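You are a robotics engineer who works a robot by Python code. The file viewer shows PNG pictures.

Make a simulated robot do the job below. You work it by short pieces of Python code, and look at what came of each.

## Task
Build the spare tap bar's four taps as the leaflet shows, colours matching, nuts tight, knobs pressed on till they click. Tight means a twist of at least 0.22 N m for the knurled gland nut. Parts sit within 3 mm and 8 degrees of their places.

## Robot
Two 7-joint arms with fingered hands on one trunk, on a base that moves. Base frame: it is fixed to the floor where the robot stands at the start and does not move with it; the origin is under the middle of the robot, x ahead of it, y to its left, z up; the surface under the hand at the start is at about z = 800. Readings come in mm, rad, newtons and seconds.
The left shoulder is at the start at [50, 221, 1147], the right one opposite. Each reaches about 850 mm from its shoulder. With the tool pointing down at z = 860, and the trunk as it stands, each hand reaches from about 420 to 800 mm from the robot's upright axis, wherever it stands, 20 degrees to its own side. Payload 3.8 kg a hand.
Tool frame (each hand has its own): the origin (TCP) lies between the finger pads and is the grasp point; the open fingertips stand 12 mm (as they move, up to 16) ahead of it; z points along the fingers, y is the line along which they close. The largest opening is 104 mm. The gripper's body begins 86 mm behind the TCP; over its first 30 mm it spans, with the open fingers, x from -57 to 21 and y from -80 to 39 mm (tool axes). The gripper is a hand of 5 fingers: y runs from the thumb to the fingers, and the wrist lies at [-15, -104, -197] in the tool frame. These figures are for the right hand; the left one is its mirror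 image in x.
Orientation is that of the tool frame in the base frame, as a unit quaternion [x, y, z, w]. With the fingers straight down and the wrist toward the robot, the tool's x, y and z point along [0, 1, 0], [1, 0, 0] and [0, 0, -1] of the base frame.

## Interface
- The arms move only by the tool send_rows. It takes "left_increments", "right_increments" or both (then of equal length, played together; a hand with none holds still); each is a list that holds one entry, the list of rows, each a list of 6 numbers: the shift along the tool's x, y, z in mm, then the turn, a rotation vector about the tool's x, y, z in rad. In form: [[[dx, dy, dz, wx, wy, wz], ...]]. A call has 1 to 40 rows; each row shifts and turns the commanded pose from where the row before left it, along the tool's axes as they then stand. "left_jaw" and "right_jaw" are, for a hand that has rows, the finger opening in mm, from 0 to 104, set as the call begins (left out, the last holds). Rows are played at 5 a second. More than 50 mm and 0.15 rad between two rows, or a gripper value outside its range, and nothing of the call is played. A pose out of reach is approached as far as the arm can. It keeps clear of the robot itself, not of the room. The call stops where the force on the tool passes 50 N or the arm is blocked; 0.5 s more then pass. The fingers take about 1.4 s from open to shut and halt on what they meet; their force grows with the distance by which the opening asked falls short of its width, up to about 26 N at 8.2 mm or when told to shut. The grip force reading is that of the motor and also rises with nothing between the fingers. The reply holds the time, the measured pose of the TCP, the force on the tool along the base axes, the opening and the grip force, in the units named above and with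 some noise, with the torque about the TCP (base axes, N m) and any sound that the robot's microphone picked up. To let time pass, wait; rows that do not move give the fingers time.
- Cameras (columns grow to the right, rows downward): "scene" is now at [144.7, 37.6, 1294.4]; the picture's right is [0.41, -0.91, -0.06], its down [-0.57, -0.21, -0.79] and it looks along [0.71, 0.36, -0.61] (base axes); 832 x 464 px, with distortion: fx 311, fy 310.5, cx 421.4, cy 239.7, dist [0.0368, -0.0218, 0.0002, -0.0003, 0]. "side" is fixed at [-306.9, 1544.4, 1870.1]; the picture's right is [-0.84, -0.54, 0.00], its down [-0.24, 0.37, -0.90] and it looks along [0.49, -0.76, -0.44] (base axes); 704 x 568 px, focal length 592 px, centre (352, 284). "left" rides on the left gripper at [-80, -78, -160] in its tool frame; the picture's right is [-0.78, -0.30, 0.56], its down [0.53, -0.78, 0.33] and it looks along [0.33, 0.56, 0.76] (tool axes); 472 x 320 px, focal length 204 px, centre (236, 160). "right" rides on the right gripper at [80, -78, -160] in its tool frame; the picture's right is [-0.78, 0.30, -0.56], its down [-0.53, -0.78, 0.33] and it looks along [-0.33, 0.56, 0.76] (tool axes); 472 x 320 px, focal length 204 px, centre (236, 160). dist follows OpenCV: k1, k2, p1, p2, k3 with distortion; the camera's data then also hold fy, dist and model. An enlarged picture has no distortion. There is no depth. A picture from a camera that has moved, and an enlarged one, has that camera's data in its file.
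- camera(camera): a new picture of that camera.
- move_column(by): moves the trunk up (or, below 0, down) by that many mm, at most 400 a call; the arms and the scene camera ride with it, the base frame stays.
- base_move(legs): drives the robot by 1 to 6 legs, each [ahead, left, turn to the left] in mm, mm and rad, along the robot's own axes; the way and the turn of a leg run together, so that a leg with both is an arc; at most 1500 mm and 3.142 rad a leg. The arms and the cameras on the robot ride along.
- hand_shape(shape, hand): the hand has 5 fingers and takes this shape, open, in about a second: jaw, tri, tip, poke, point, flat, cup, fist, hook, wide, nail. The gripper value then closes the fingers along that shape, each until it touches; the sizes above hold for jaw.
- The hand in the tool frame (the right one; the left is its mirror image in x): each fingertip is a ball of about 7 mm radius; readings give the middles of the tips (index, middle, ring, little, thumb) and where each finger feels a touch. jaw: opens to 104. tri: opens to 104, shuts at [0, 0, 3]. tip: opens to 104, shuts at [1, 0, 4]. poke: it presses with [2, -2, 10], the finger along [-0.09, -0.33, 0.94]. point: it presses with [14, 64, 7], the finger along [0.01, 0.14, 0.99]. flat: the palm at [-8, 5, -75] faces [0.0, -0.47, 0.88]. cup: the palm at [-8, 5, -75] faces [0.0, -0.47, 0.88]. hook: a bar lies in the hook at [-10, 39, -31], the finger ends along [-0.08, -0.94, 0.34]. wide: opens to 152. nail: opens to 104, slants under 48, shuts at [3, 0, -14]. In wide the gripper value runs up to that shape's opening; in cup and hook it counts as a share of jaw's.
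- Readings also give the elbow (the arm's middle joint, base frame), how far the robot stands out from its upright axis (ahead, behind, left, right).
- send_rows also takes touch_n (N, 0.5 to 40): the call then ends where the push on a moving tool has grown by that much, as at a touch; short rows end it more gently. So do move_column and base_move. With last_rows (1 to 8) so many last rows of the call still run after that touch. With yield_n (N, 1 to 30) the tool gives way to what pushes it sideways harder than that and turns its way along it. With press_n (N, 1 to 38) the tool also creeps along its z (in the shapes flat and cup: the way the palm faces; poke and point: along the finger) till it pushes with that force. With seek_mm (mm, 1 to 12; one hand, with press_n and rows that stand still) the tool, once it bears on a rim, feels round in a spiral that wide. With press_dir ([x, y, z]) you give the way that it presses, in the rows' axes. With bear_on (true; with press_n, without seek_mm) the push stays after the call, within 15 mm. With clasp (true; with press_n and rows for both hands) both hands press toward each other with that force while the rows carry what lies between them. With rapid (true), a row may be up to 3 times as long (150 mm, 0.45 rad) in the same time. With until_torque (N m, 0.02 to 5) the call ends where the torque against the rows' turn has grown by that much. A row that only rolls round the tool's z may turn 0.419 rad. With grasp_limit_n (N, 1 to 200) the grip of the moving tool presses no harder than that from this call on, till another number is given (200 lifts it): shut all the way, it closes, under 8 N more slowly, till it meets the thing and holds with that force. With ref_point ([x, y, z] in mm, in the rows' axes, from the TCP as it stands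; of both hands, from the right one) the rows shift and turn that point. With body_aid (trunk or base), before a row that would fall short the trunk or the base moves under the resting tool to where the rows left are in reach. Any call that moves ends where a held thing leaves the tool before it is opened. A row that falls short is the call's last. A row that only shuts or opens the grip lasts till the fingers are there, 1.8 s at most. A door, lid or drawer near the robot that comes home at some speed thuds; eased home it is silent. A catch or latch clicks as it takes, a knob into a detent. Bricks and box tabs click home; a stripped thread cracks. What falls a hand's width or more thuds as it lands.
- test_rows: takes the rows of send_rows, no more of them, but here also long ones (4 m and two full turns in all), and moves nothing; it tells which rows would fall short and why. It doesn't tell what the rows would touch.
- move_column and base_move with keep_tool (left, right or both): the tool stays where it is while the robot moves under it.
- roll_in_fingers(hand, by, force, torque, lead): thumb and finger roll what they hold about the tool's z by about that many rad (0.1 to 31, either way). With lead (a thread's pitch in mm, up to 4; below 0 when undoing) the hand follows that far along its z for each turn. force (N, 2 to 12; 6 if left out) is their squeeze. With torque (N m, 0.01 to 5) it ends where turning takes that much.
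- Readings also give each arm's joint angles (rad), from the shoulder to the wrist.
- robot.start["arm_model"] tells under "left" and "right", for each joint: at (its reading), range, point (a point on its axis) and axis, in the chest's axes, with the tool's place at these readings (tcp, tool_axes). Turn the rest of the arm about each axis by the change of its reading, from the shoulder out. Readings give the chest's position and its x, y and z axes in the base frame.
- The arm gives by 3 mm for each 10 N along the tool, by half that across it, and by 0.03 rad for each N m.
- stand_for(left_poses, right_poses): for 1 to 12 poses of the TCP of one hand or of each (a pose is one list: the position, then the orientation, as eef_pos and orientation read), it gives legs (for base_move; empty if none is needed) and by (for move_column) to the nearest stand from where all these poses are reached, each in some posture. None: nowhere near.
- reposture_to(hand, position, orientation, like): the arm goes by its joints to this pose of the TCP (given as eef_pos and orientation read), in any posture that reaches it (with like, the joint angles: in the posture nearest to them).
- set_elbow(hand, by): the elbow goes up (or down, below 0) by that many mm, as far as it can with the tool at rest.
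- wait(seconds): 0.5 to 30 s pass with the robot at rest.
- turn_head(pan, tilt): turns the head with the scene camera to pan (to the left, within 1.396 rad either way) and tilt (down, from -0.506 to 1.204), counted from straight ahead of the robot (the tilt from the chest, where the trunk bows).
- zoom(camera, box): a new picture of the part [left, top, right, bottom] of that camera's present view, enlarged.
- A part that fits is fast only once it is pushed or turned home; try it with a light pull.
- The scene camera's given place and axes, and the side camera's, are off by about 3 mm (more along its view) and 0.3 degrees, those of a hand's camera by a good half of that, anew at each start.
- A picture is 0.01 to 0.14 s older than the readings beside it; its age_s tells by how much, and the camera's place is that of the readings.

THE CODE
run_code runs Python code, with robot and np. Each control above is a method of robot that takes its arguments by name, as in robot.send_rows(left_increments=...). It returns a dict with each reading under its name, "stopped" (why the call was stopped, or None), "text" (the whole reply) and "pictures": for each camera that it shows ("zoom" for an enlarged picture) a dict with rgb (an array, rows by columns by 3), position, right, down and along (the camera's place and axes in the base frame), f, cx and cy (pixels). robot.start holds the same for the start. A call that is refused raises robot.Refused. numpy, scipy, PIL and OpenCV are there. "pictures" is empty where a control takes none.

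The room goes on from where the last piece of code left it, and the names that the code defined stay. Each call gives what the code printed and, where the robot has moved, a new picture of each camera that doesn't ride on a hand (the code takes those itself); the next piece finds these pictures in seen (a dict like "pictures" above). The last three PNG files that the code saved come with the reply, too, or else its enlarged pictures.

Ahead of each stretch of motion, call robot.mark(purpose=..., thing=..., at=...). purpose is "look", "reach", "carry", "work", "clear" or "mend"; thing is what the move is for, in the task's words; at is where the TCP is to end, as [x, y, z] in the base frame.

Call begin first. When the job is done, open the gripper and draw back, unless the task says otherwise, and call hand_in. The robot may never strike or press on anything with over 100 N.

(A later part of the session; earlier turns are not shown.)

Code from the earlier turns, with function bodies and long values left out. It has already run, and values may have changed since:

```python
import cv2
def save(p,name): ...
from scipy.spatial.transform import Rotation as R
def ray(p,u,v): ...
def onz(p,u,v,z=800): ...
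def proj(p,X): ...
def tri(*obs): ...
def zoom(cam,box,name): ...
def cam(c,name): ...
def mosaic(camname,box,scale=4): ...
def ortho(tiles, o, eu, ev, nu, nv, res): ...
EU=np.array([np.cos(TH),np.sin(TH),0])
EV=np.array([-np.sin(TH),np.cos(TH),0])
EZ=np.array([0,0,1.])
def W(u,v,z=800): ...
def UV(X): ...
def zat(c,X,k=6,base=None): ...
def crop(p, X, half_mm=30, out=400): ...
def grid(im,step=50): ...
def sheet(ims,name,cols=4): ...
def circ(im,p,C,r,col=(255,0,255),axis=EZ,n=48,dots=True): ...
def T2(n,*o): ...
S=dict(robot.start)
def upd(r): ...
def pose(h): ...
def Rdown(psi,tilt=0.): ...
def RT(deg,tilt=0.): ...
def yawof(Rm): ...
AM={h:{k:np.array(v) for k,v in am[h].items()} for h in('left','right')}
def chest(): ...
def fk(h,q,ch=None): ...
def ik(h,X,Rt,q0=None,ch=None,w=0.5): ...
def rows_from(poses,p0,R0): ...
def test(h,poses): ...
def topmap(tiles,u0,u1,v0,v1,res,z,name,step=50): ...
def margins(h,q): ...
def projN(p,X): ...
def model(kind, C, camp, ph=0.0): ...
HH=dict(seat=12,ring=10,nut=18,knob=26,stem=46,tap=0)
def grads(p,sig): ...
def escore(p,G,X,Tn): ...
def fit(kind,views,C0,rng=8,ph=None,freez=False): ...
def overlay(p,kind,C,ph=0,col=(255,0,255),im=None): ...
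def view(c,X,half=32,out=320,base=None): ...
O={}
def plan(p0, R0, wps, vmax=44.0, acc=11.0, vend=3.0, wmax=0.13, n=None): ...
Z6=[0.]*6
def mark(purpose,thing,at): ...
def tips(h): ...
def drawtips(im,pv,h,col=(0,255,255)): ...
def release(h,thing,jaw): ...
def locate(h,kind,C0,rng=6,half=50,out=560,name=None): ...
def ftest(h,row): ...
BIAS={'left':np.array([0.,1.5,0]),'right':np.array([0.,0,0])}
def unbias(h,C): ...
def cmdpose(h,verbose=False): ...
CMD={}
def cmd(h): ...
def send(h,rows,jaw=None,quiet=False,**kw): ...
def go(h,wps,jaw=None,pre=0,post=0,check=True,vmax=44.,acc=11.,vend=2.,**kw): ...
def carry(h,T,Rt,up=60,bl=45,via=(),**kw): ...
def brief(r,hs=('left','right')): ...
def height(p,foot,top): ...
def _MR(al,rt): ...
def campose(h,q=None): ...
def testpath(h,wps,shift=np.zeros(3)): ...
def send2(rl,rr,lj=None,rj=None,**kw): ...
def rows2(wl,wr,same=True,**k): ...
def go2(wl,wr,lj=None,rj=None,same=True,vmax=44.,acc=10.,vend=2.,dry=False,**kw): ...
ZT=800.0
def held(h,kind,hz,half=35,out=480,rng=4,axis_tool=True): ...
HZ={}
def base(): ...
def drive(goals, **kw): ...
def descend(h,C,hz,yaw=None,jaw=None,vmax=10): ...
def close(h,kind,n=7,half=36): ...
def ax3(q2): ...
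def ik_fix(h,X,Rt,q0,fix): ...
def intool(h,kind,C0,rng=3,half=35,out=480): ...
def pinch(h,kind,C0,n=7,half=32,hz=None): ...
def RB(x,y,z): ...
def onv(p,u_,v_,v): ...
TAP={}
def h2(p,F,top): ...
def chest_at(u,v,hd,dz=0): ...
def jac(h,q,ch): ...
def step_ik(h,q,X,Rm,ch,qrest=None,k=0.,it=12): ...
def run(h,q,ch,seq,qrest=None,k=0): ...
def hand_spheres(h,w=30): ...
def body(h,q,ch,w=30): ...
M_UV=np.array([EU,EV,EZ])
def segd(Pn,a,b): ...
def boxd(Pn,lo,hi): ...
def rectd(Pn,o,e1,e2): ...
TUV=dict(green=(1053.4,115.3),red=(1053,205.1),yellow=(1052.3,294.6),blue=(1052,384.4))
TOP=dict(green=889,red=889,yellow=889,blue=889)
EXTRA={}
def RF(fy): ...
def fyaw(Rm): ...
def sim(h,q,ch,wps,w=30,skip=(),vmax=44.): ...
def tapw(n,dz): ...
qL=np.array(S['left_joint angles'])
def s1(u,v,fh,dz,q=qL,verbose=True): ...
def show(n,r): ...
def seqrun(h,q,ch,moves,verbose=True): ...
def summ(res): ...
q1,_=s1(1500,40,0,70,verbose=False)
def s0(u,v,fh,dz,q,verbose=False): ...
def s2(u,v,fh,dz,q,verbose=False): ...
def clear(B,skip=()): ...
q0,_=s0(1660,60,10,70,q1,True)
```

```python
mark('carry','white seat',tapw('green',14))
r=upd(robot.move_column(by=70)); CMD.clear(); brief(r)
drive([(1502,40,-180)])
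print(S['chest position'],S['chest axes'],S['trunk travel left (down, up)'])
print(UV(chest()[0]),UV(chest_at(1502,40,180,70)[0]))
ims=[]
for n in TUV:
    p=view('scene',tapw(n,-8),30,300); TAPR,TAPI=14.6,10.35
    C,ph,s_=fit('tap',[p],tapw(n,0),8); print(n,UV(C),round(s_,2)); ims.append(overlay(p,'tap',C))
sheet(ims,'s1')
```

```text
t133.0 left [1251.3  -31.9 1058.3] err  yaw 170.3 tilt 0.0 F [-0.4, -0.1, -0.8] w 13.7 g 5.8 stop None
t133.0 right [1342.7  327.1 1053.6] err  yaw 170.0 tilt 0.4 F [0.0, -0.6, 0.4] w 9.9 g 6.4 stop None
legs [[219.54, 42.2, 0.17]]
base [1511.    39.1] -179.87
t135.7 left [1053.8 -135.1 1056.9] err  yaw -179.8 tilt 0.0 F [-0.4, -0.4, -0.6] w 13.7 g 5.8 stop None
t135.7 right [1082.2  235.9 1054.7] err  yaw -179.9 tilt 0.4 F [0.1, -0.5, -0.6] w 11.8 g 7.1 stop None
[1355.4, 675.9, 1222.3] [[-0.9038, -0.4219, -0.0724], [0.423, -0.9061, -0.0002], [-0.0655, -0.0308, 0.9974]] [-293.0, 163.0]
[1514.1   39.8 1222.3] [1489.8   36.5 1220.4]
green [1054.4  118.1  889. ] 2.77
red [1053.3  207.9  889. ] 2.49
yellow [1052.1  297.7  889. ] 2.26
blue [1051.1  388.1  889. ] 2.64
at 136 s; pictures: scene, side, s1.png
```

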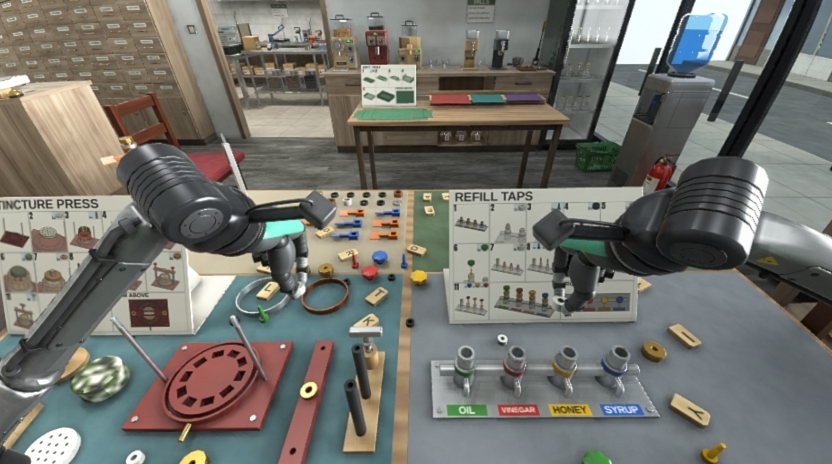

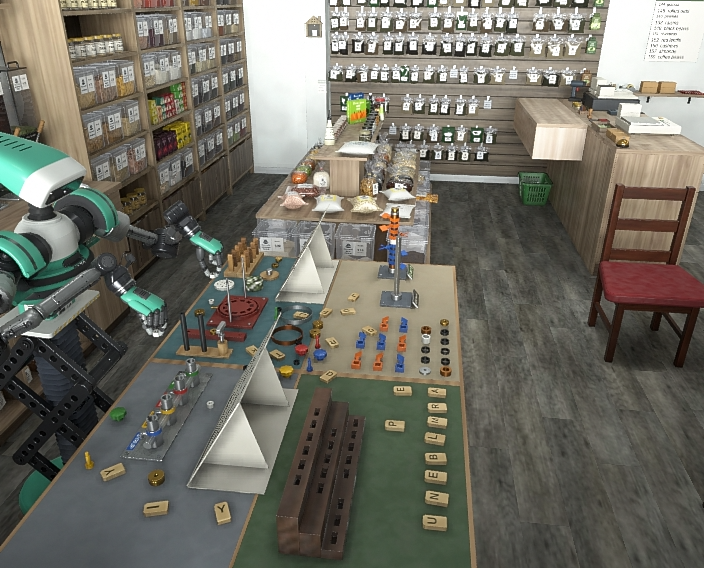

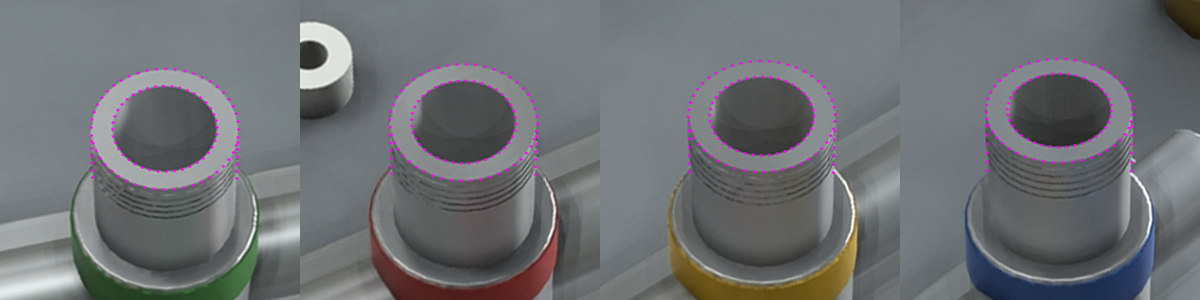

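```python
TUV.update(green=(1054,117),red=(1053.2,207),yellow=(1052.4,297),blue=(1051.6,387))
CH70=(R.from_euler('z',-base()[2]).apply(chest()[0]-[base()[0],base()[1],0]),R.from_euler('z',-base()[2]).as_matrix()@chest()[1])
def qnow(h): return np.array(S[h+'_joint angles'],float)
def armgap(ql,qr,ch):
    A=body('left',ql,ch); B=body('right',qr,ch); return float((np.linalg.norm(A[:,None,:3]-B[None,:,:3],axis=2)-A[:,None,3]-B[None,:,3]).min())
wl=[(tapw('green',115),RF(-25),70),(tapw('green',42),None)]
wr=[(W(1075,440,1075),RF(-5))]
ql,r=sim('left',qnow('left'),chest(),wl,skip=('green',)); show('L',r); qr,r=sim('right',qnow('right'),chest(),wr); show('R',r); print(armgap(ql,qr,chest()),np.round(qr,2).tolist())
go2(wl,wr,acc=8)
def tapfit(c,n,half=34,out=480,rng=5,dz=4):
    C0=TAP[n]; p=view(c,C0+[0,0,dz],half,out); C,ph,s_=fit('tap',[p],C0,rng); return C,p,s_
for n in TUV: TAP[n]=tapw(n,0)
Ct,p,s_=tapfit('left','green'); pc,Rm=campose('left'); print('tap',UV(Ct),round(s_,2),'in tool',Rm.inv().apply(Ct-pc))
C,off,im,_=held('left','seat',HZ['left'],half=34)
ps=view('side',Ct+[0,0,15],34,480)
sheet([overlay(p,'tap',Ct),im,ps['rgb']],'s1')
```

```text
L err 0.0 mg 0.16 j 6 q2 0.69 (63, 'pipe', 0) [1265.0, -226.0, 1019.0]
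   R err 0.0 mg 0.15 j 4 q2 1.78 (154, 'yellow', 0) [1492.0, 551.0, 1262.0]
184.33210098092252 [0.95, 1.78, -0.78, 2.14, -1.74, 1.03, -2.55]
t139.1 left [1053.6  116.4  930. ] err [-0.4 -0.6 -1. ] yaw 155.0 tilt 0.2 F [1.1, -0.1, -0.9] w 13.7 g 5.9 stop None
t139.1 right [1074.   439.9 1074.1] err [-1.  -0.1 -0.9] yaw 175.2 tilt 0.3 F [-0.3, 0.0, 0.7] w 11.1 g 6.5 stop None
tap [1049.5  118.4  889. ] 2.31 in tool [-1.1  5.8 41.5]
held seat uvz [1051.6  113.2  915.9] tool [ 2.8  1.7 14.7] score 2.25 touch [[1.2, 10.4, 3.6], [0.8, -9.2, 3.3]]
at 139 s; pictures: scene, side, s1.png
```

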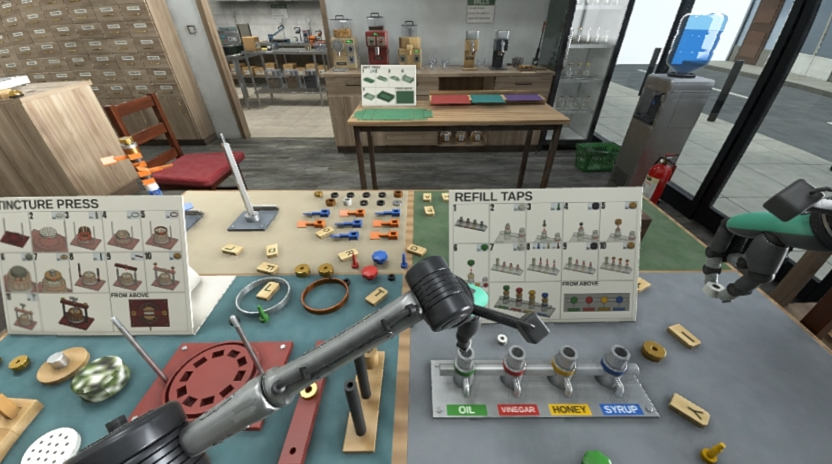

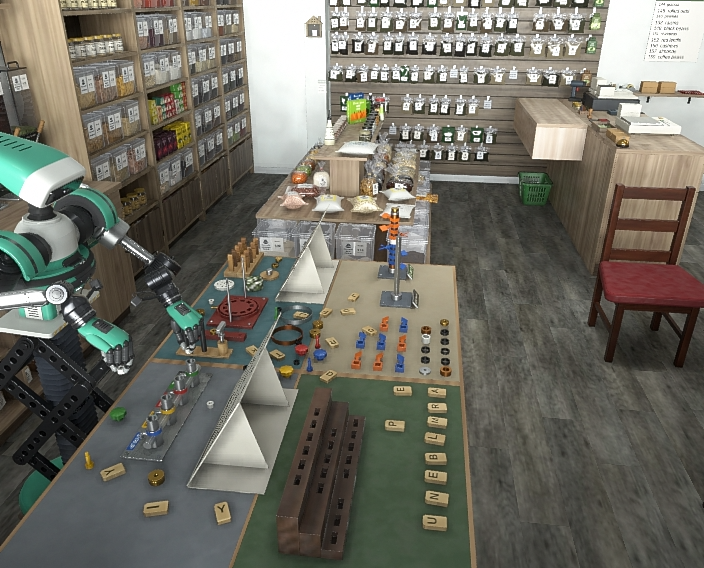

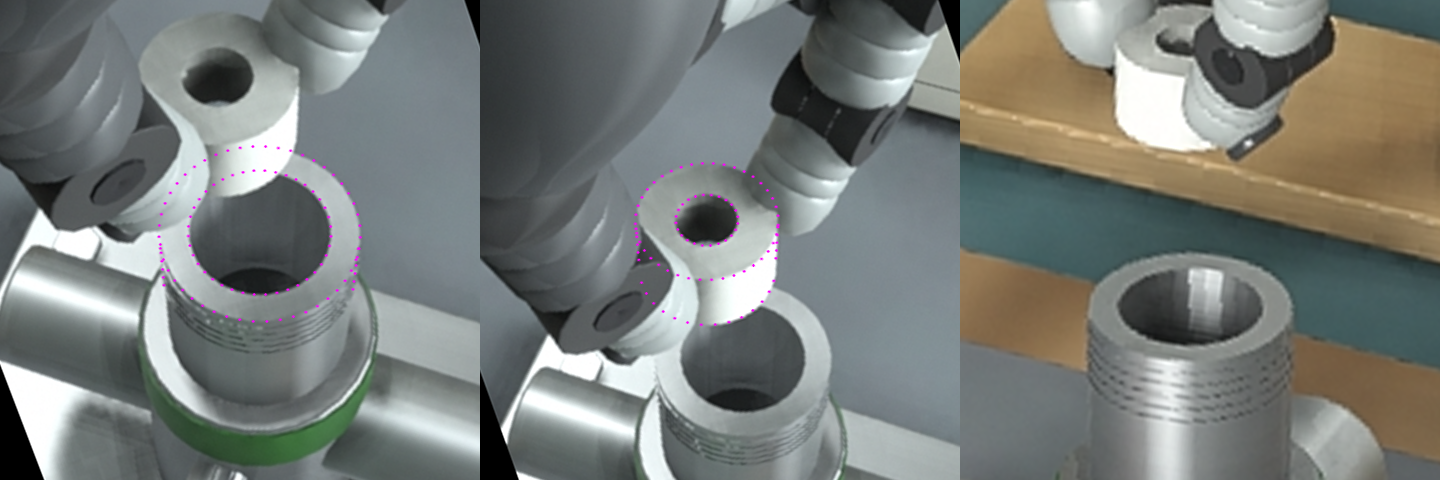

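```python
def step(h,d,n=None,vmax=10,acc=3.5,vend=1.0,**kw):
    p,Rm=cmd(h); d=np.array(d,float)
    if d[2]>8: w=[(p+Rm.apply([d[0],d[1],d[2]*0.45]),None,6),(p+Rm.apply(d),None)]
    else: w=[(p+Rm.apply(d),None)]
    return go(h,w,vmax=vmax,acc=acc,vend=vend,check=False,**kw)
def relfit(h,kind,Cp,Ct,cams,tk='tap',half=30,out=420,rng=3):
    # offset of the held part's underside from the target, from each camera's own picture
    A=np.zeros((3,3)); b=np.zeros(3); ims=[]
    for c in cams:
        bs=robot.camera(camera=c)['pictures'][c]
        pv=view(c,(Cp+Ct)/2+[0,0,4],half,out,base=bs)
        T_,_,s1_=fit(tk,[pv],Ct,rng if c==h else 8); C_,ph,s2_=fit(kind,[pv],Cp+(T_-Ct),rng)
        d=C_-T_; a=pv['along']; M=np.eye(3)-np.outer(a,a); wgt=1.0 if c==h else 0.6
        A+=wgt*M; b+=wgt*M@d; print('  ',c,'tap',UV(T_),'rel',UV(d),'scores',round(s1_,2),round(s2_,2))
        ims.append(overlay(pv,tk,T_,col=(0,255,255),im=overlay(pv,kind,C_,ph)))
    d=np.linalg.solve(A+1e-6*np.eye(3),b); print('rel uvz',UV(d),'tool',pose(h)[1].inv().apply(d))
    return d,ims
mark('carry','white seat',tapw('green',13))
step('left',[-3.9,4.1,23.3])
pc,Rm=campose('left'); Cp=pc+Rm.apply([2.8,1.7,14.7])
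d,ims=relfit('left','seat',Cp,Ct,['left','side','scene']); sheet(ims,'s1')
```

```text
t141.1 left [1053.5  122.4  908.9] err [1.6 0.2 1.2] yaw 155.0 tilt 0.2 F [1.2, 0.0, -0.4] w 13.7 g 5.8 stop None
   left tap [1049.1  118.5  889. ] rel [2.3 0.8 4.1] scores 1.53 2.42
   side tap [1053.5  113.4  889. ] rel [ 2.6 -2.8  4.1] scores 1.84 2.05
   scene tap [1054.8  118.2  889. ] rel [ 2.5 -2.5  4.1] scores 1.45 1.33
rel uvz [ 2.1 -0.7  4.1] tool [-0.2 -2.2 -4.1]
at 141 s; pictures: scene, side, s1.png
```

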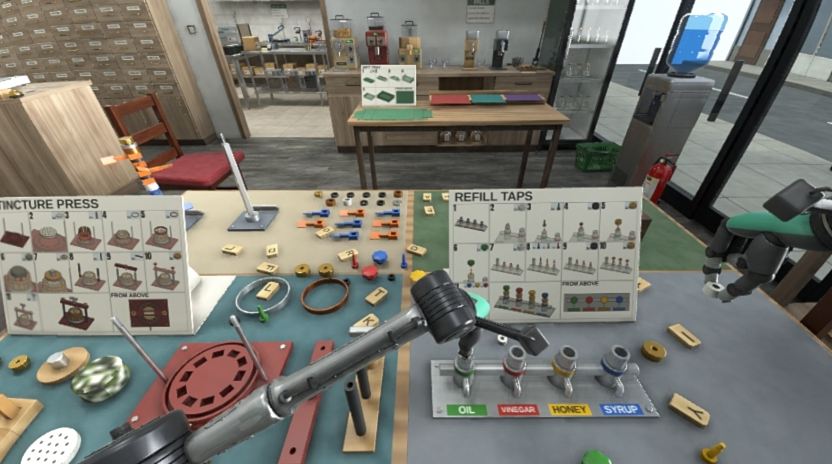

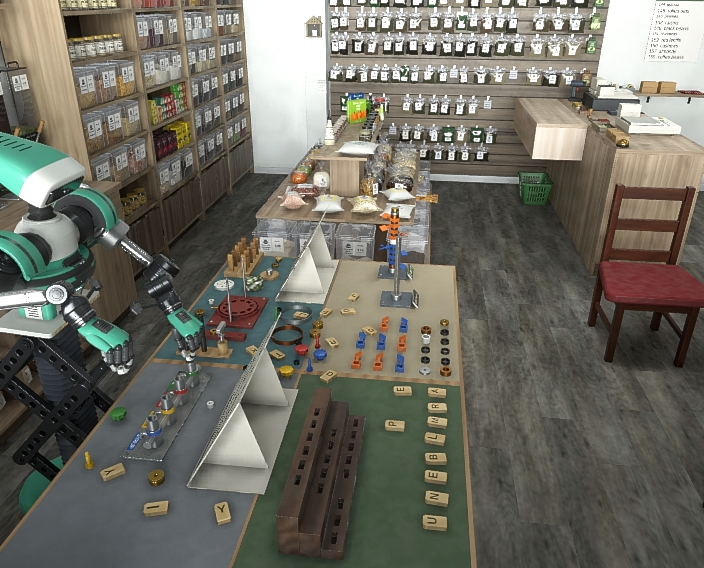

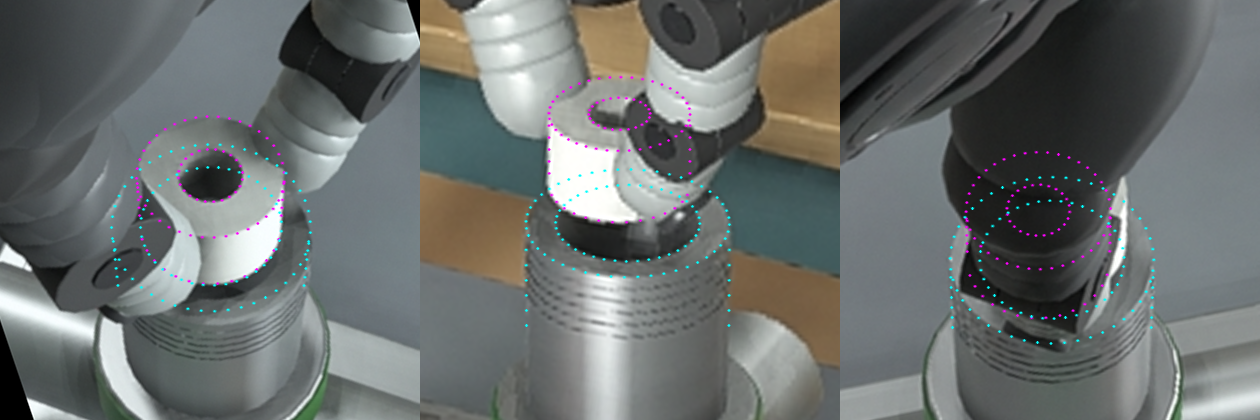

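```python
pc,Rm=campose('left'); print(UV(pc),UV(cmd('left')[0])); Cp=pc+Rm.apply([2.8,1.7,14.7])
d,ims=relfit('left','seat',Cp,Ct,['left','side'],half=22,out=660)
raw=[view(c,(Cp+Ct)/2+[0,0,4],22,660)['rgb'] for c in('left','side')]
sheet([grid(x,30) for x in raw]+ims,'s1',2)
```

```text
[1054.2  121.2  907.8] [1051.9  122.3  907.7]
   left tap [1048.9  118.4  889. ] rel [2.5 0.9 4.1] scores 1.22 2.01
   side tap [1053.5  113.4  889. ] rel [ 2.7 -2.8  4.1] scores 1.41 1.55
rel uvz [2.4 0.5 5.1] tool [-1.4 -1.9 -5.1]
at 141 s; pictures: s1.png
```

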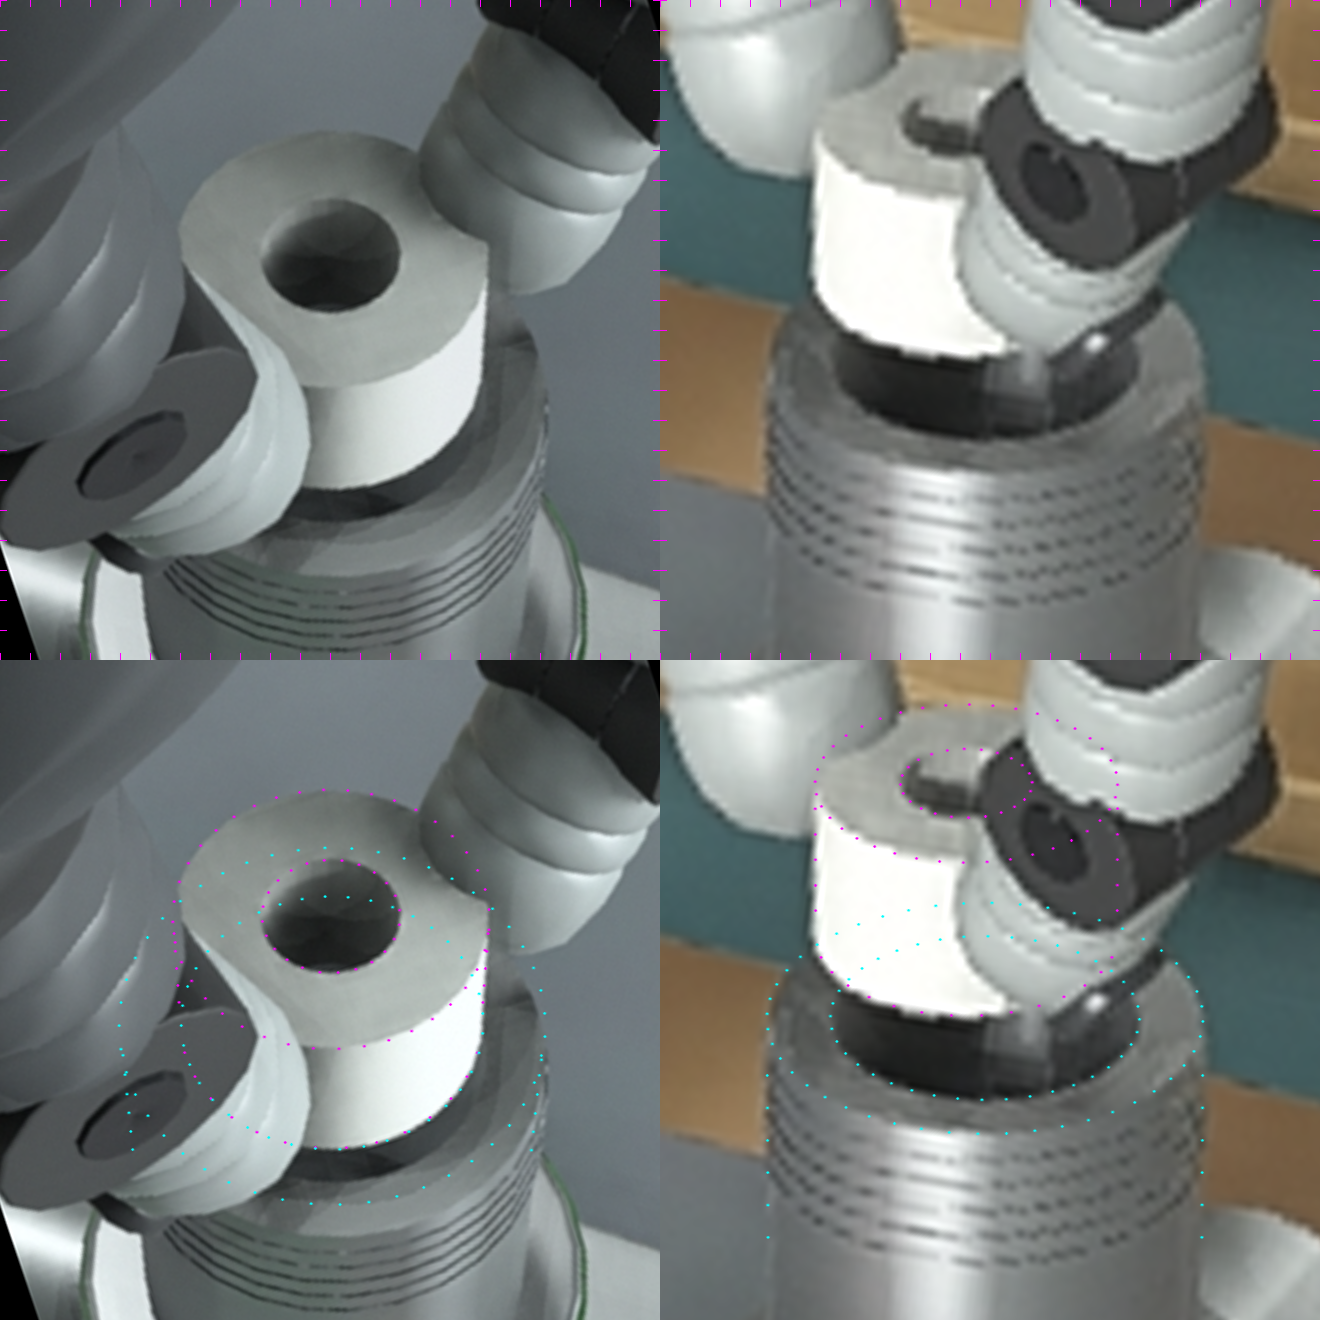

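```python
# collar geometry from the free taps
for c,n in(('scene','red'),('scene','blue'),('side','blue'),('left','red')):
    p=view(c,TAP[n]-[0,0,14],34,560); T_,_,s_=fit('tap',[p],TAP[n],8); G=grads(p,1.2)
    a0=np.arctan2(p['position'][1]-T_[1],p['position'][0]-T_[0]); t=np.linspace(a0-1.75,a0+1.75,50); res=[]
    for r_ in np.arange(18.2,20.3,.1):
        for z_ in np.arange(-34,-25,.2):
            X=T_+np.c_[r_*np.cos(t),r_*np.sin(t),0*t+z_]; res.append((escore(p,G,X,np.c_[-np.sin(t),np.cos(t),0*t]),r_,z_))
    t=np.linspace(0,2*np.pi,60); rr=[]
    for lo,hi in((9.8,11),(14,15.2)):
        rs=np.arange(lo,hi,.05); rr.append(rs[np.argmax([escore(p,G,T_+np.c_[r_*np.cos(t),r_*np.sin(t),0*t],np.c_[-np.sin(t),np.cos(t),0*t]) for r_ in rs])])
    print(c,n,UV(T_),np.round(max(res),2).tolist(),np.round(rr,2).tolist())
```

```text
scene red [1053.6  208.1  889. ] [3.01, 18.6, -30.2] [10.25, 14.45]
scene blue [1051.3  388.3  889. ] [2.9, 19.3, -30.6] [10.3, 14.5]
side blue [1051.5  383.6  889. ] [2.97, 18.9, -31.0] [10.3, 14.5]
left red [1050.5  209.   889. ] [3.08, 18.8, -29.6] [10.2, 14.35]
at 141 s; pictures: 551_zoom.png, 553_zoom.png, 555_zoom.png
```

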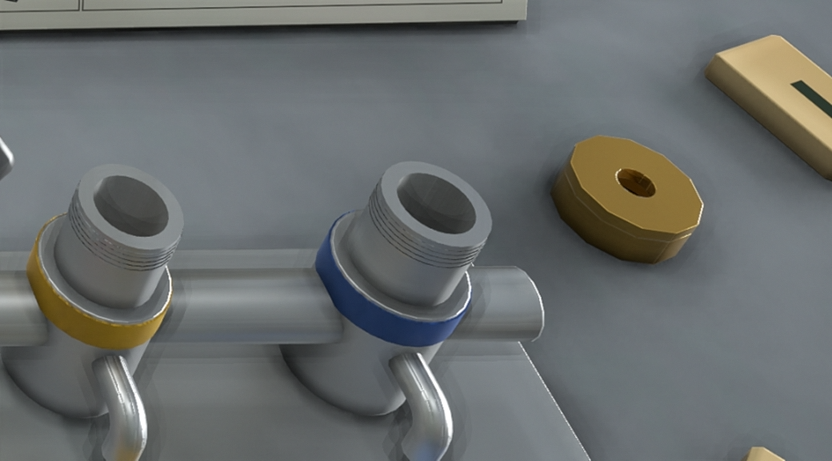

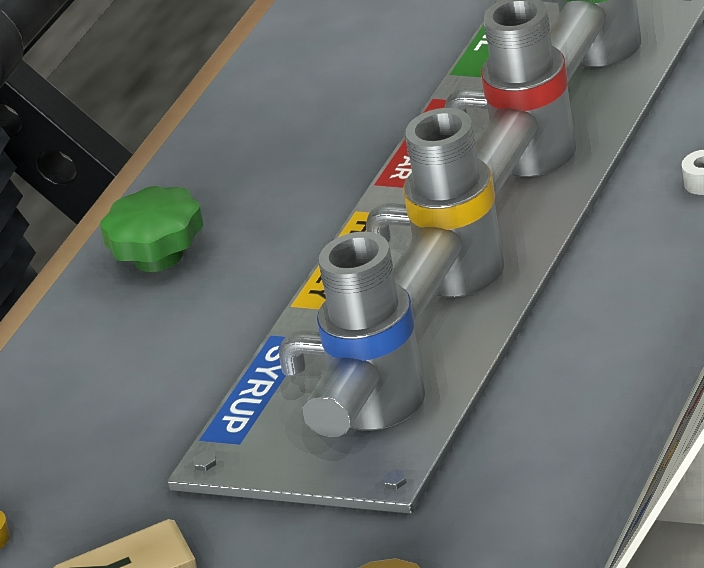

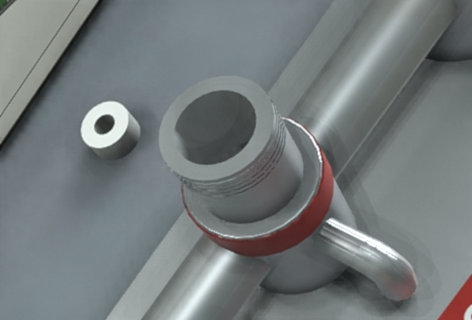

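```python
_model=model
def model(kind,C,camp,ph=0.):
    if kind in('tap','tapc'):
        a0=np.arctan2(camp[1]-C[1],camp[0]-C[0]); Ps=[];Ts=[]
        for r_,z_,t in((14.5,0,np.linspace(0,2*np.pi,56,endpoint=False)),(10.3,0,np.linspace(0,2*np.pi,48,endpoint=False)),(18.9,-30.2,np.linspace(a0-1.7,a0+1.7,30))):
            if kind=='tapc' and z_==0: continue
            Ps.append(np.c_[r_*np.cos(t),r_*np.sin(t),0*t+z_]); Ts.append(np.c_[-np.sin(t),np.cos(t),0*t])
        for s_ in(1,-1):
            t=a0+s_*np.pi/2*0.97; z=np.linspace(-26,-2,8); Ps.append(np.c_[0*z+14.5*np.cos(t),0*z+14.5*np.sin(t),z]); Ts.append(np.tile([0,0,1.],(8,1)))
        X,Tn=np.vstack(Ps)+C,np.vstack(Ts)
    else: X,Tn=_model(kind,C,camp,ph)
    if MASK is not None and len(MASK)==len(X): return X[MASK],Tn[MASK]
    return X,Tn
MASK=None
RAD=dict(seat=[(10.1,0,12)],ring=[(9.8,0,10)],nut=[(19.6,0,18)],knob=[(11,0,14),(22,14,26)],stem=[(9.8,0,8),(4.9,8,46)])
def hidden(X,camp,spheres=None,cyls=(),grow=1.0):
    D=camp-X; L=np.linalg.norm(D,axis=1); D=D/L[:,None]; hid=np.zeros(len(X),bool)
    if spheres is not None:
        for s_ in spheres:
            t=np.clip(np.sum((s_[:3]-X)*D,1),0,None); hid|=np.linalg.norm(X+t[:,None]*D-s_[:3],axis=1)<s_[3]
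    for C,r_,z0,z1 in cyls:
        for z in np.linspace(z0-0.3,z1+0.3,10):
            t=(C[2]+z-X[:,2])/D[:,2]; hid|=(t>0.3)&(np.linalg.norm((X+t[:,None]*D-C)[:,:2],axis=1)<r_+grow)
    return hid
def fingers(h):
    p,Rm=campose(h); ft=np.array(S[h+'_fingertips']); s=[]
    for i,sg in((0,1),(4,-1)):
        t=ft[i]+BIAS[h]
        for dy,dz,r_ in((0,0,7.2),(2.5,-7,8),(5,-14,9),(7.5,-21,10.5),(11,-31,11),(15,-42,12),(19,-54,14)): s.append(np.r_[p+Rm.apply(t+[0,sg*dy,dz]),r_])
    sx=1 if h=='left' else -1
    for x in((10*sx,8,-38,11),(11*sx,35,-38,12),(26*sx,5,-42,11),(28*sx,33,-42,12),(0,-38,-68,17),(-3*sx,-44,-95,24)): s.append(np.r_[p+Rm.apply(x[:3]),x[3]])
    return np.array(s)
def mfit(kind,pv,C0,rng,spheres=None,cyls=(),ph=None):
    global MASK
    MASK=None; X,_=model(kind,np.array(C0,float),pv['position'],ph or 0); m=~hidden(X,pv['position'],spheres,cyls)
    q=projN(pv,X); m&=(q>4).all(1)&(q<pv['rgb'].shape[0]-4).all(1)
    MASK=m if m.sum()>12 else None
    try:
        C,f,s_=fit(kind,[pv],C0,rng,ph=ph); pts=model(kind,C,pv['position'],f)[0]
    finally: MASK=None
    return C,f,s_,pts
def dots(im,pv,pts,col):
    for q in projN(pv,pts): cv2.circle(im,(int(q[0]*16),int(q[1]*16)),14,col,-1,cv2.LINE_AA,4)
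    return im
SIDEOFF=W(2.5,-5.5,0)
def rel(h,kind,off,n,cams=None,half=30,out=540,tk='tap',extra=()):
    # off: the held part's underside in the tool frame, as the hand camera sees it
    A=np.zeros((3,3)); b=np.zeros(3); ims=[]; pc,Rm=campose(h); Cp=pc+Rm.apply(off); Ct=TAP[n]; F=fingers(h); res={}
    for c in cams or [h,'side']:
        sh=np.zeros(3) if c==h else SIDEOFF
        pv=view(c,Ct+sh+[0,0,(Cp-Ct)[2]/2-3],half,out); Fs=F+np.r_[sh,0]
        C_,ph,s2_,p2=mfit(kind,pv,Cp+sh,2 if c==h else 6,Fs)
        cyl=[(C_,)+x for x in RAD[kind]]+[(Ct+sh,)+x for x in extra]
        T_,_,s1_,p1=mfit(tk,pv,Ct+sh,4 if c==h else 6,Fs+np.r_[C_-Cp-sh,0],cyl)
        d=C_-T_; a=pv['along']; M=np.eye(3)-np.outer(a,a); wgt=1.0 if c==h else 0.6; res[c]=(d,T_,C_)
        A+=wgt*M; b+=wgt*M@d; print('  ',c,'tap',UV(T_),'rel',UV(d),'tool',Rm.inv().apply(d),'scores',round(s1_,2),round(s2_,2))
        ims.append(dots(dots(pv['rgb'].copy(),pv,p1,(0,255,255)),pv,p2,(255,0,255)))
    if len(ims)>1: d=np.linalg.solve(A,b); print('rel uvz',UV(d),'tool',Rm.inv().apply(d))
    return d,ims,res
for n in TUV: TAP[n]=W(TUV[n][0]-3.8,TUV[n][1]+2,887)
d,ims,res=rel('left','seat',[2.8,1.7,14.7],'green'); sheet(ims,'s1')
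```

```text
left tap [1050.1  119.4  887. ] rel [ 1.3 -0.1  6.1] tool [-0.5 -1.3 -6.1] scores 2.09 2.85
   side tap [1054.7  110.6  887. ] rel [ 1.6 -0.   6.1] tool [-0.6 -1.4 -6.1] scores 2.01 2.72
rel uvz [ 1.5 -0.   6.2] tool [-0.6 -1.3 -6.2]
at 141 s; pictures: s1.png
```

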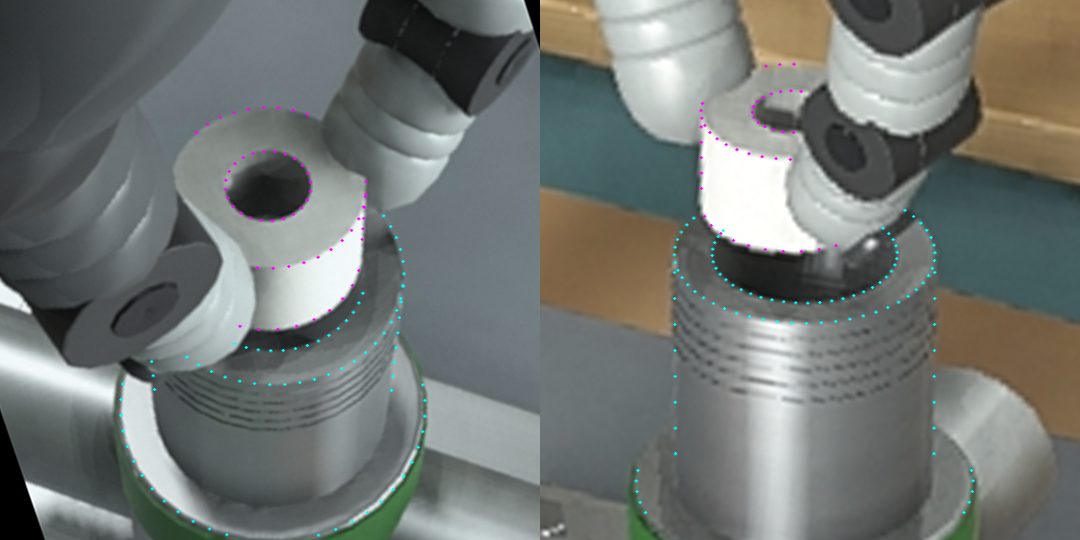

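```python
send('left',[[0.3,0.65,1.6,0,0,0],[0.3,0.65,1.8,0,0,0],[0,0,1.2,0,0,0],Z6])
d,ims,res=rel('left','seat',[2.8,1.7,14.7],'green'); sheet(ims,'s1')
```

```text
t142.0 left [1050.2  122.1  903.9] err [-0.3 -0.2  0.8] yaw 155.0 tilt 0.2 F [0.3, -0.1, -0.2] w 13.7 g 6.1 stop None
   left tap [1049.9  119.2  887. ] rel [-1.4 -0.5 -0.1] tool [1.1 1.  0.1] scores 2.1 2.86
   side tap [1056.6  107.1  887. ] rel [-0.1 -0.1 -0.1] tool [0.1 0.  0.1] scores 1.93 2.89
rel uvz [-0.7 -0.1  0.5] tool [ 0.4  0.6 -0.5]
at 142 s; pictures: scene, side, s1.png
```

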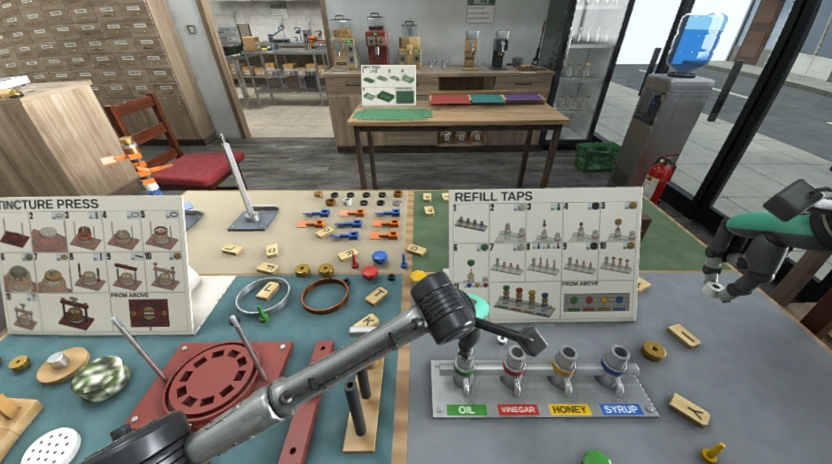

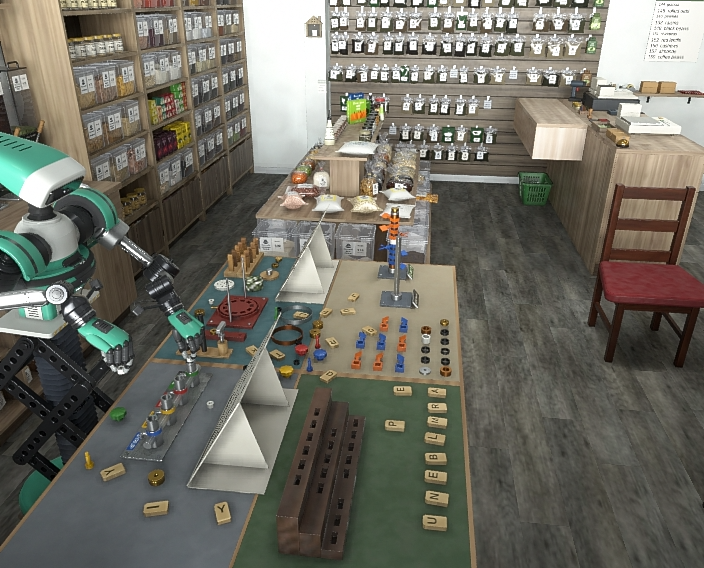

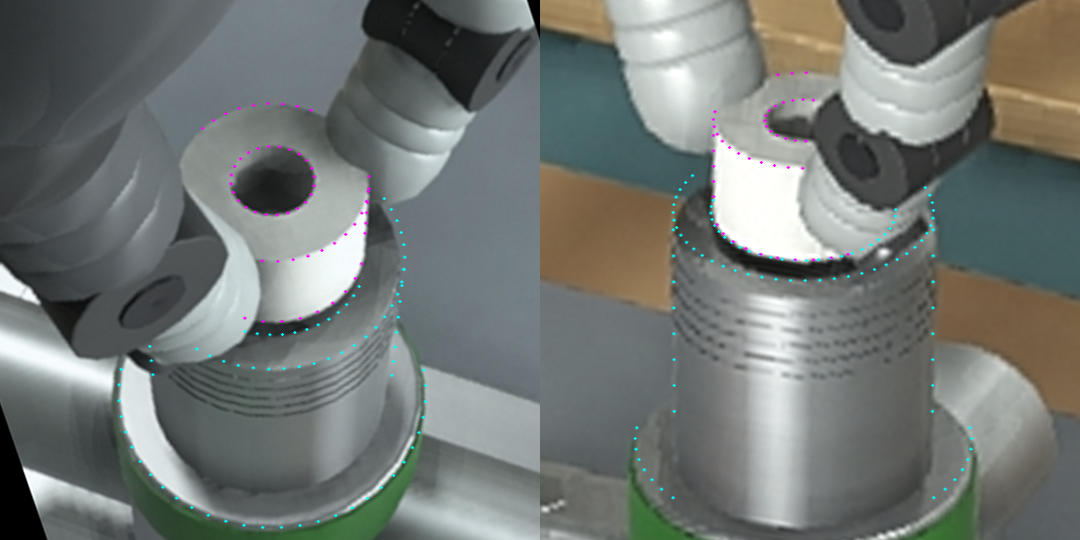

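```python
TSIDE={'green':W(1054.7,110.6,887)}
for n in('red','yellow','blue'):
    pv=view('side',TAP[n]+SIDEOFF-[0,0,10],32,540); TSIDE[n],_,s_,_=mfit('tap',pv,TAP[n]+SIDEOFF,6); print(n,UV(TSIDE[n]),round(s_,2))
def rel(h,kind,off,n,cams=None,half=30,out=480,tk='tap',extra=(),dz=0):
    A=np.zeros((3,3)); b=np.zeros(3); ims=[]; pc,Rm=campose(h); Cp=pc+Rm.apply(off); Ct=TAP[n]; F=fingers(h); res={}
    for c in cams or [h,'side']:
        sh=np.zeros(3) if c==h else TSIDE[n]-Ct
        pv=view(c,Ct+sh+[0,0,(Cp-Ct)[2]/2-3+dz],half,out); Fs=F+np.r_[sh,0]
        C_,ph,s2_,p2=mfit(kind,pv,Cp+sh,2 if c==h else 5,Fs)
        if c==h:
            cyl=[(C_,)+x for x in RAD[kind]]+[(Ct+sh,)+x for x in extra]
            T_,_,s1_,p1=mfit(tk,pv,Ct+sh,3,Fs+np.r_[C_-Cp-sh,0],cyl)
        else: T_,s1_=TSIDE[n],0; p1=model('tap',T_,pv['position'])[0]
        d=C_-T_; a=pv['along']; M=np.eye(3)-np.outer(a,a); wgt=1.0 if c==h else 0.6; res[c]=(d,T_,C_)
        A+=wgt*M; b+=wgt*M@d; print('  ',c,'tap',UV(T_),'rel',UV(d),'tool',Rm.inv().apply(d),'scores',round(s1_,2),round(s2_,2))
        ims.append(dots(dots(pv['rgb'].copy(),pv,p1,(0,255,255)),pv,p2,(255,0,255)))
    if len(ims)>1:
        d=np.linalg.solve(A,b); print('rel uvz',UV(d),'tool',Rm.inv().apply(d),'miss',round(float(np.linalg.norm(M@(d-res[c][0]))),2))
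    return Rm.inv().apply(d),ims,res
r=send('left',[[0,0,1.0,0,0,0]]*7,touch_n=2.5); print(S['left_touch'])
d,ims,res=rel('left','seat',[2.8,1.7,14.7],'green'); sheet(ims,'s1')
```

```text
red [1054.2  200.9  887. ] 1.97
yellow [1053.5  291.   887. ] 2.32
blue [1052.9  381.3  887. ] 2.59
t143.6 left [1051.9  123.   900.3] err  yaw 155.0 tilt 0.2 F [0.3, 0.3, -0.4] w 13.7 g 6.1 stop stopped in row 6 (left hand): the force on the tool changed by as much as was asked; the commanded pose now lies on the row's line, as far along as the tool got
    stopped in row 6 (left hand): the force on the tool changed by as much as was asked; the commanded pose now lies on the row's line, as far along as the tool got
[[0.6, 10.2, 3.9], None, None, None, [0.6, -9.8, 3.3]]
   left tap [1048.6  119.2  887. ] rel [-0.5 -0.1 -2.3] tool [0.3 0.4 2.3] scores 2.32 2.6
   side tap [1054.7  110.6  887. ] rel [ 0.6 -1.  -2.3] tool [ 0.7 -0.9  2.3] scores 0 2.47
rel uvz [-0.   0.1 -1.5] tool [-0.1  0.1  1.5] miss 0.04
at 144 s; pictures: scene, side, s1.png
```

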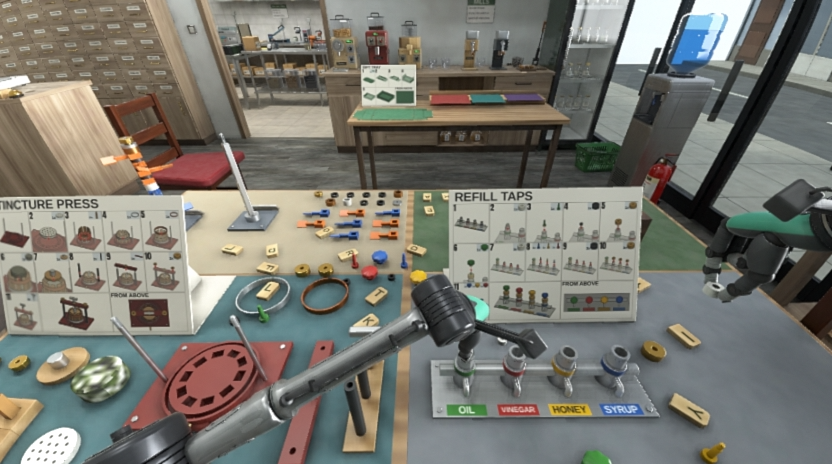

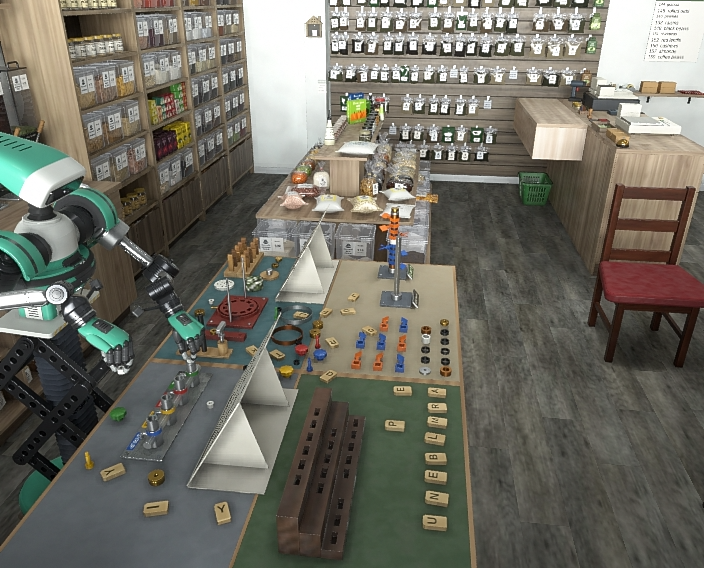

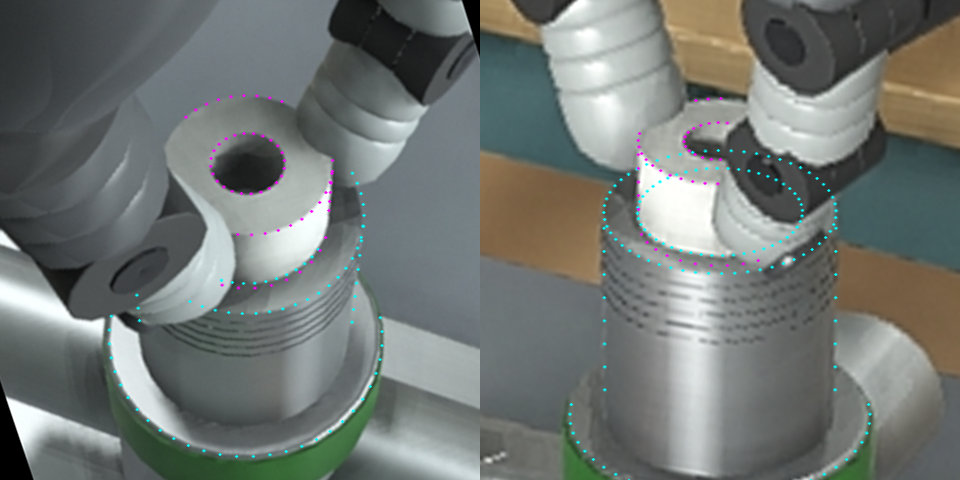

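```python
r=release('left','white seat',30); brief(r,['left'])
def look(n,h='left',half=30,out=480,dz=0,cams=None,name='s1'):
    ims=[view(c,(TAP[n] if c!='side' else TSIDE[n])+[0,0,dz],half,out)['rgb'] for c in cams or [h,'side']]; sheet(ims,name); return ims
look('green');
```

```text
t145.6 left [1051.7  123.   900.4] err  yaw 155.0 tilt 0.2 F [0.0, -0.7, -0.1] w 26.5 g 0.0 stop None
at 146 s; pictures: scene, side, s1.png
```

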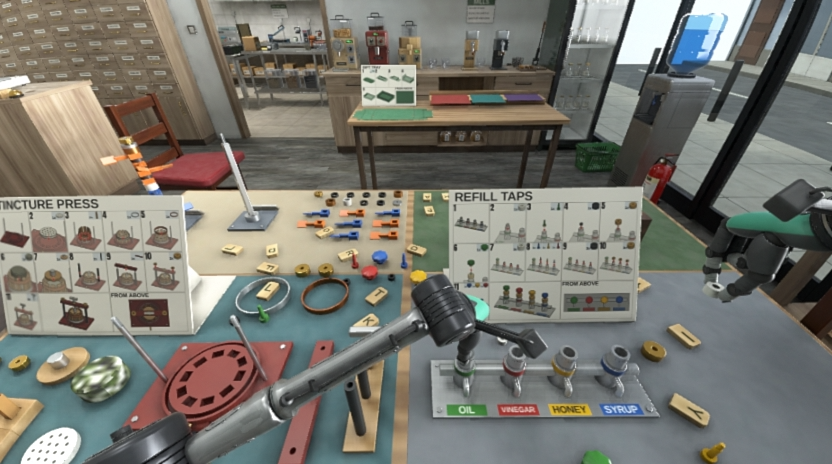

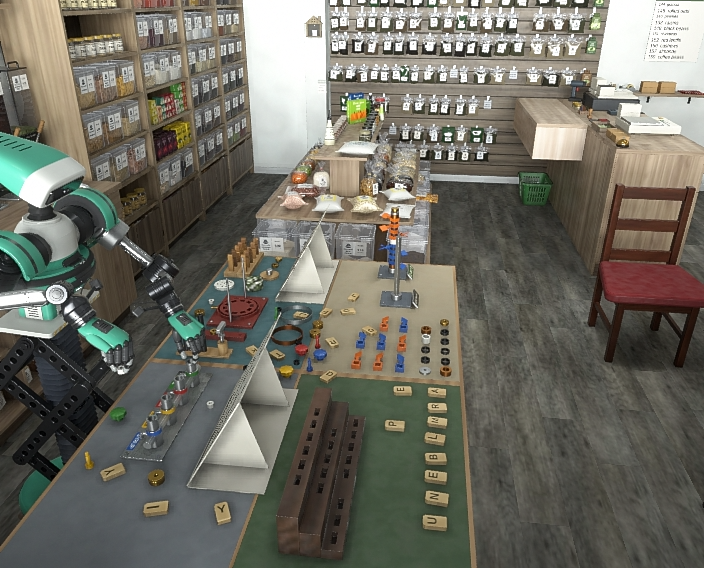

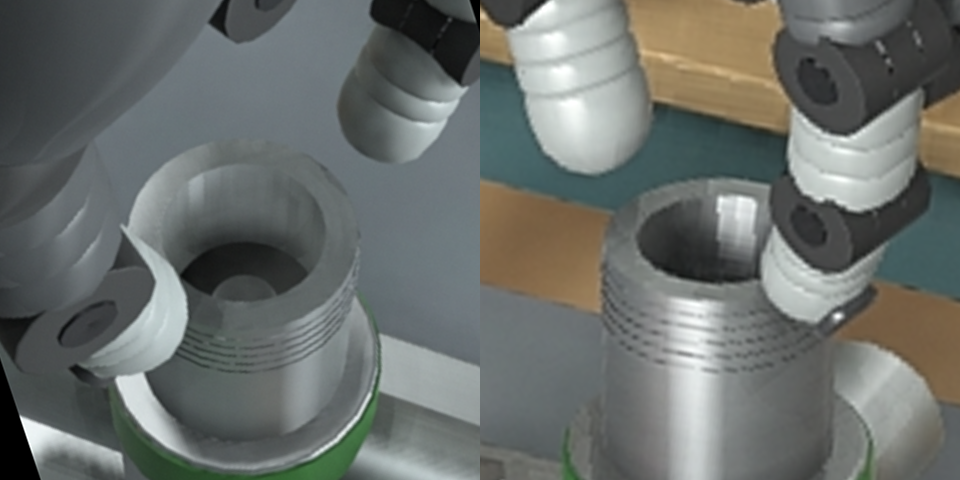

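```python
def depth_of(n,h,r_,zs):
    pv=view(h,TAP[n],26,520); T_,_,s_,_=mfit('tap',pv,TAP[n],3,fingers(h)); G=grads(pv,1.3)
    a0=np.arctan2(pv['position'][1]-T_[1],pv['position'][0]-T_[0])+np.pi; t=np.linspace(a0-0.8,a0+0.8,20)
    sc=[escore(pv,G,T_+np.c_[r_*np.cos(t),r_*np.sin(t),0*t+z],np.c_[-np.sin(t),np.cos(t),0*t]) for z in zs]; return zs[int(np.argmax(sc))]
print('seat top below mouth',depth_of('green','left',10.1,np.arange(-26,-5,.2)))
ims=[]
for n,(k,u,v) in dict(gs=('stem',903,-321),k4=('ring',915,-385)).items():
    p=view('scene',W(u,v,ZT+HH[k]/2),40,400); C,ph,s_=fit(k,[p],W(u,v,ZT),12); O[n]=dict(kind=k,C=C,ph=ph)
    print(n,UV(C),round(s_,2)); ims.append(overlay(p,k,C,ph))
ims.append(view('scene',W(870,-370,810),110,400)['rgb'])
sheet(ims,'s1')
Cg=O['gs']['C']+W(-3,0,0)
wps=[(cmd('left')[0]+[0,0,65],None,35),(W(955,-50,965),RF(-5),80),(Cg+[0,0,115],RF(10),50),(Cg+[0,0,58],None)]
q,r=sim('left',qnow('left'),chest(),wps+[(Cg+[0,0,33],None)],skip=('green',)); show('gs',r)
```

```text
seat top below mouth -18.00000000000003
gs [ 906.9 -321.3  800. ] 2.33
k4 [ 915.6 -383.6  800. ] 1.96
   gs err 0.0 mg 0.44 j 6 q2 0.8 (29, 'rod1', 47) [1334.0, -369.0, 1044.0]
at 146 s; pictures: scene, side, s1.png
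```

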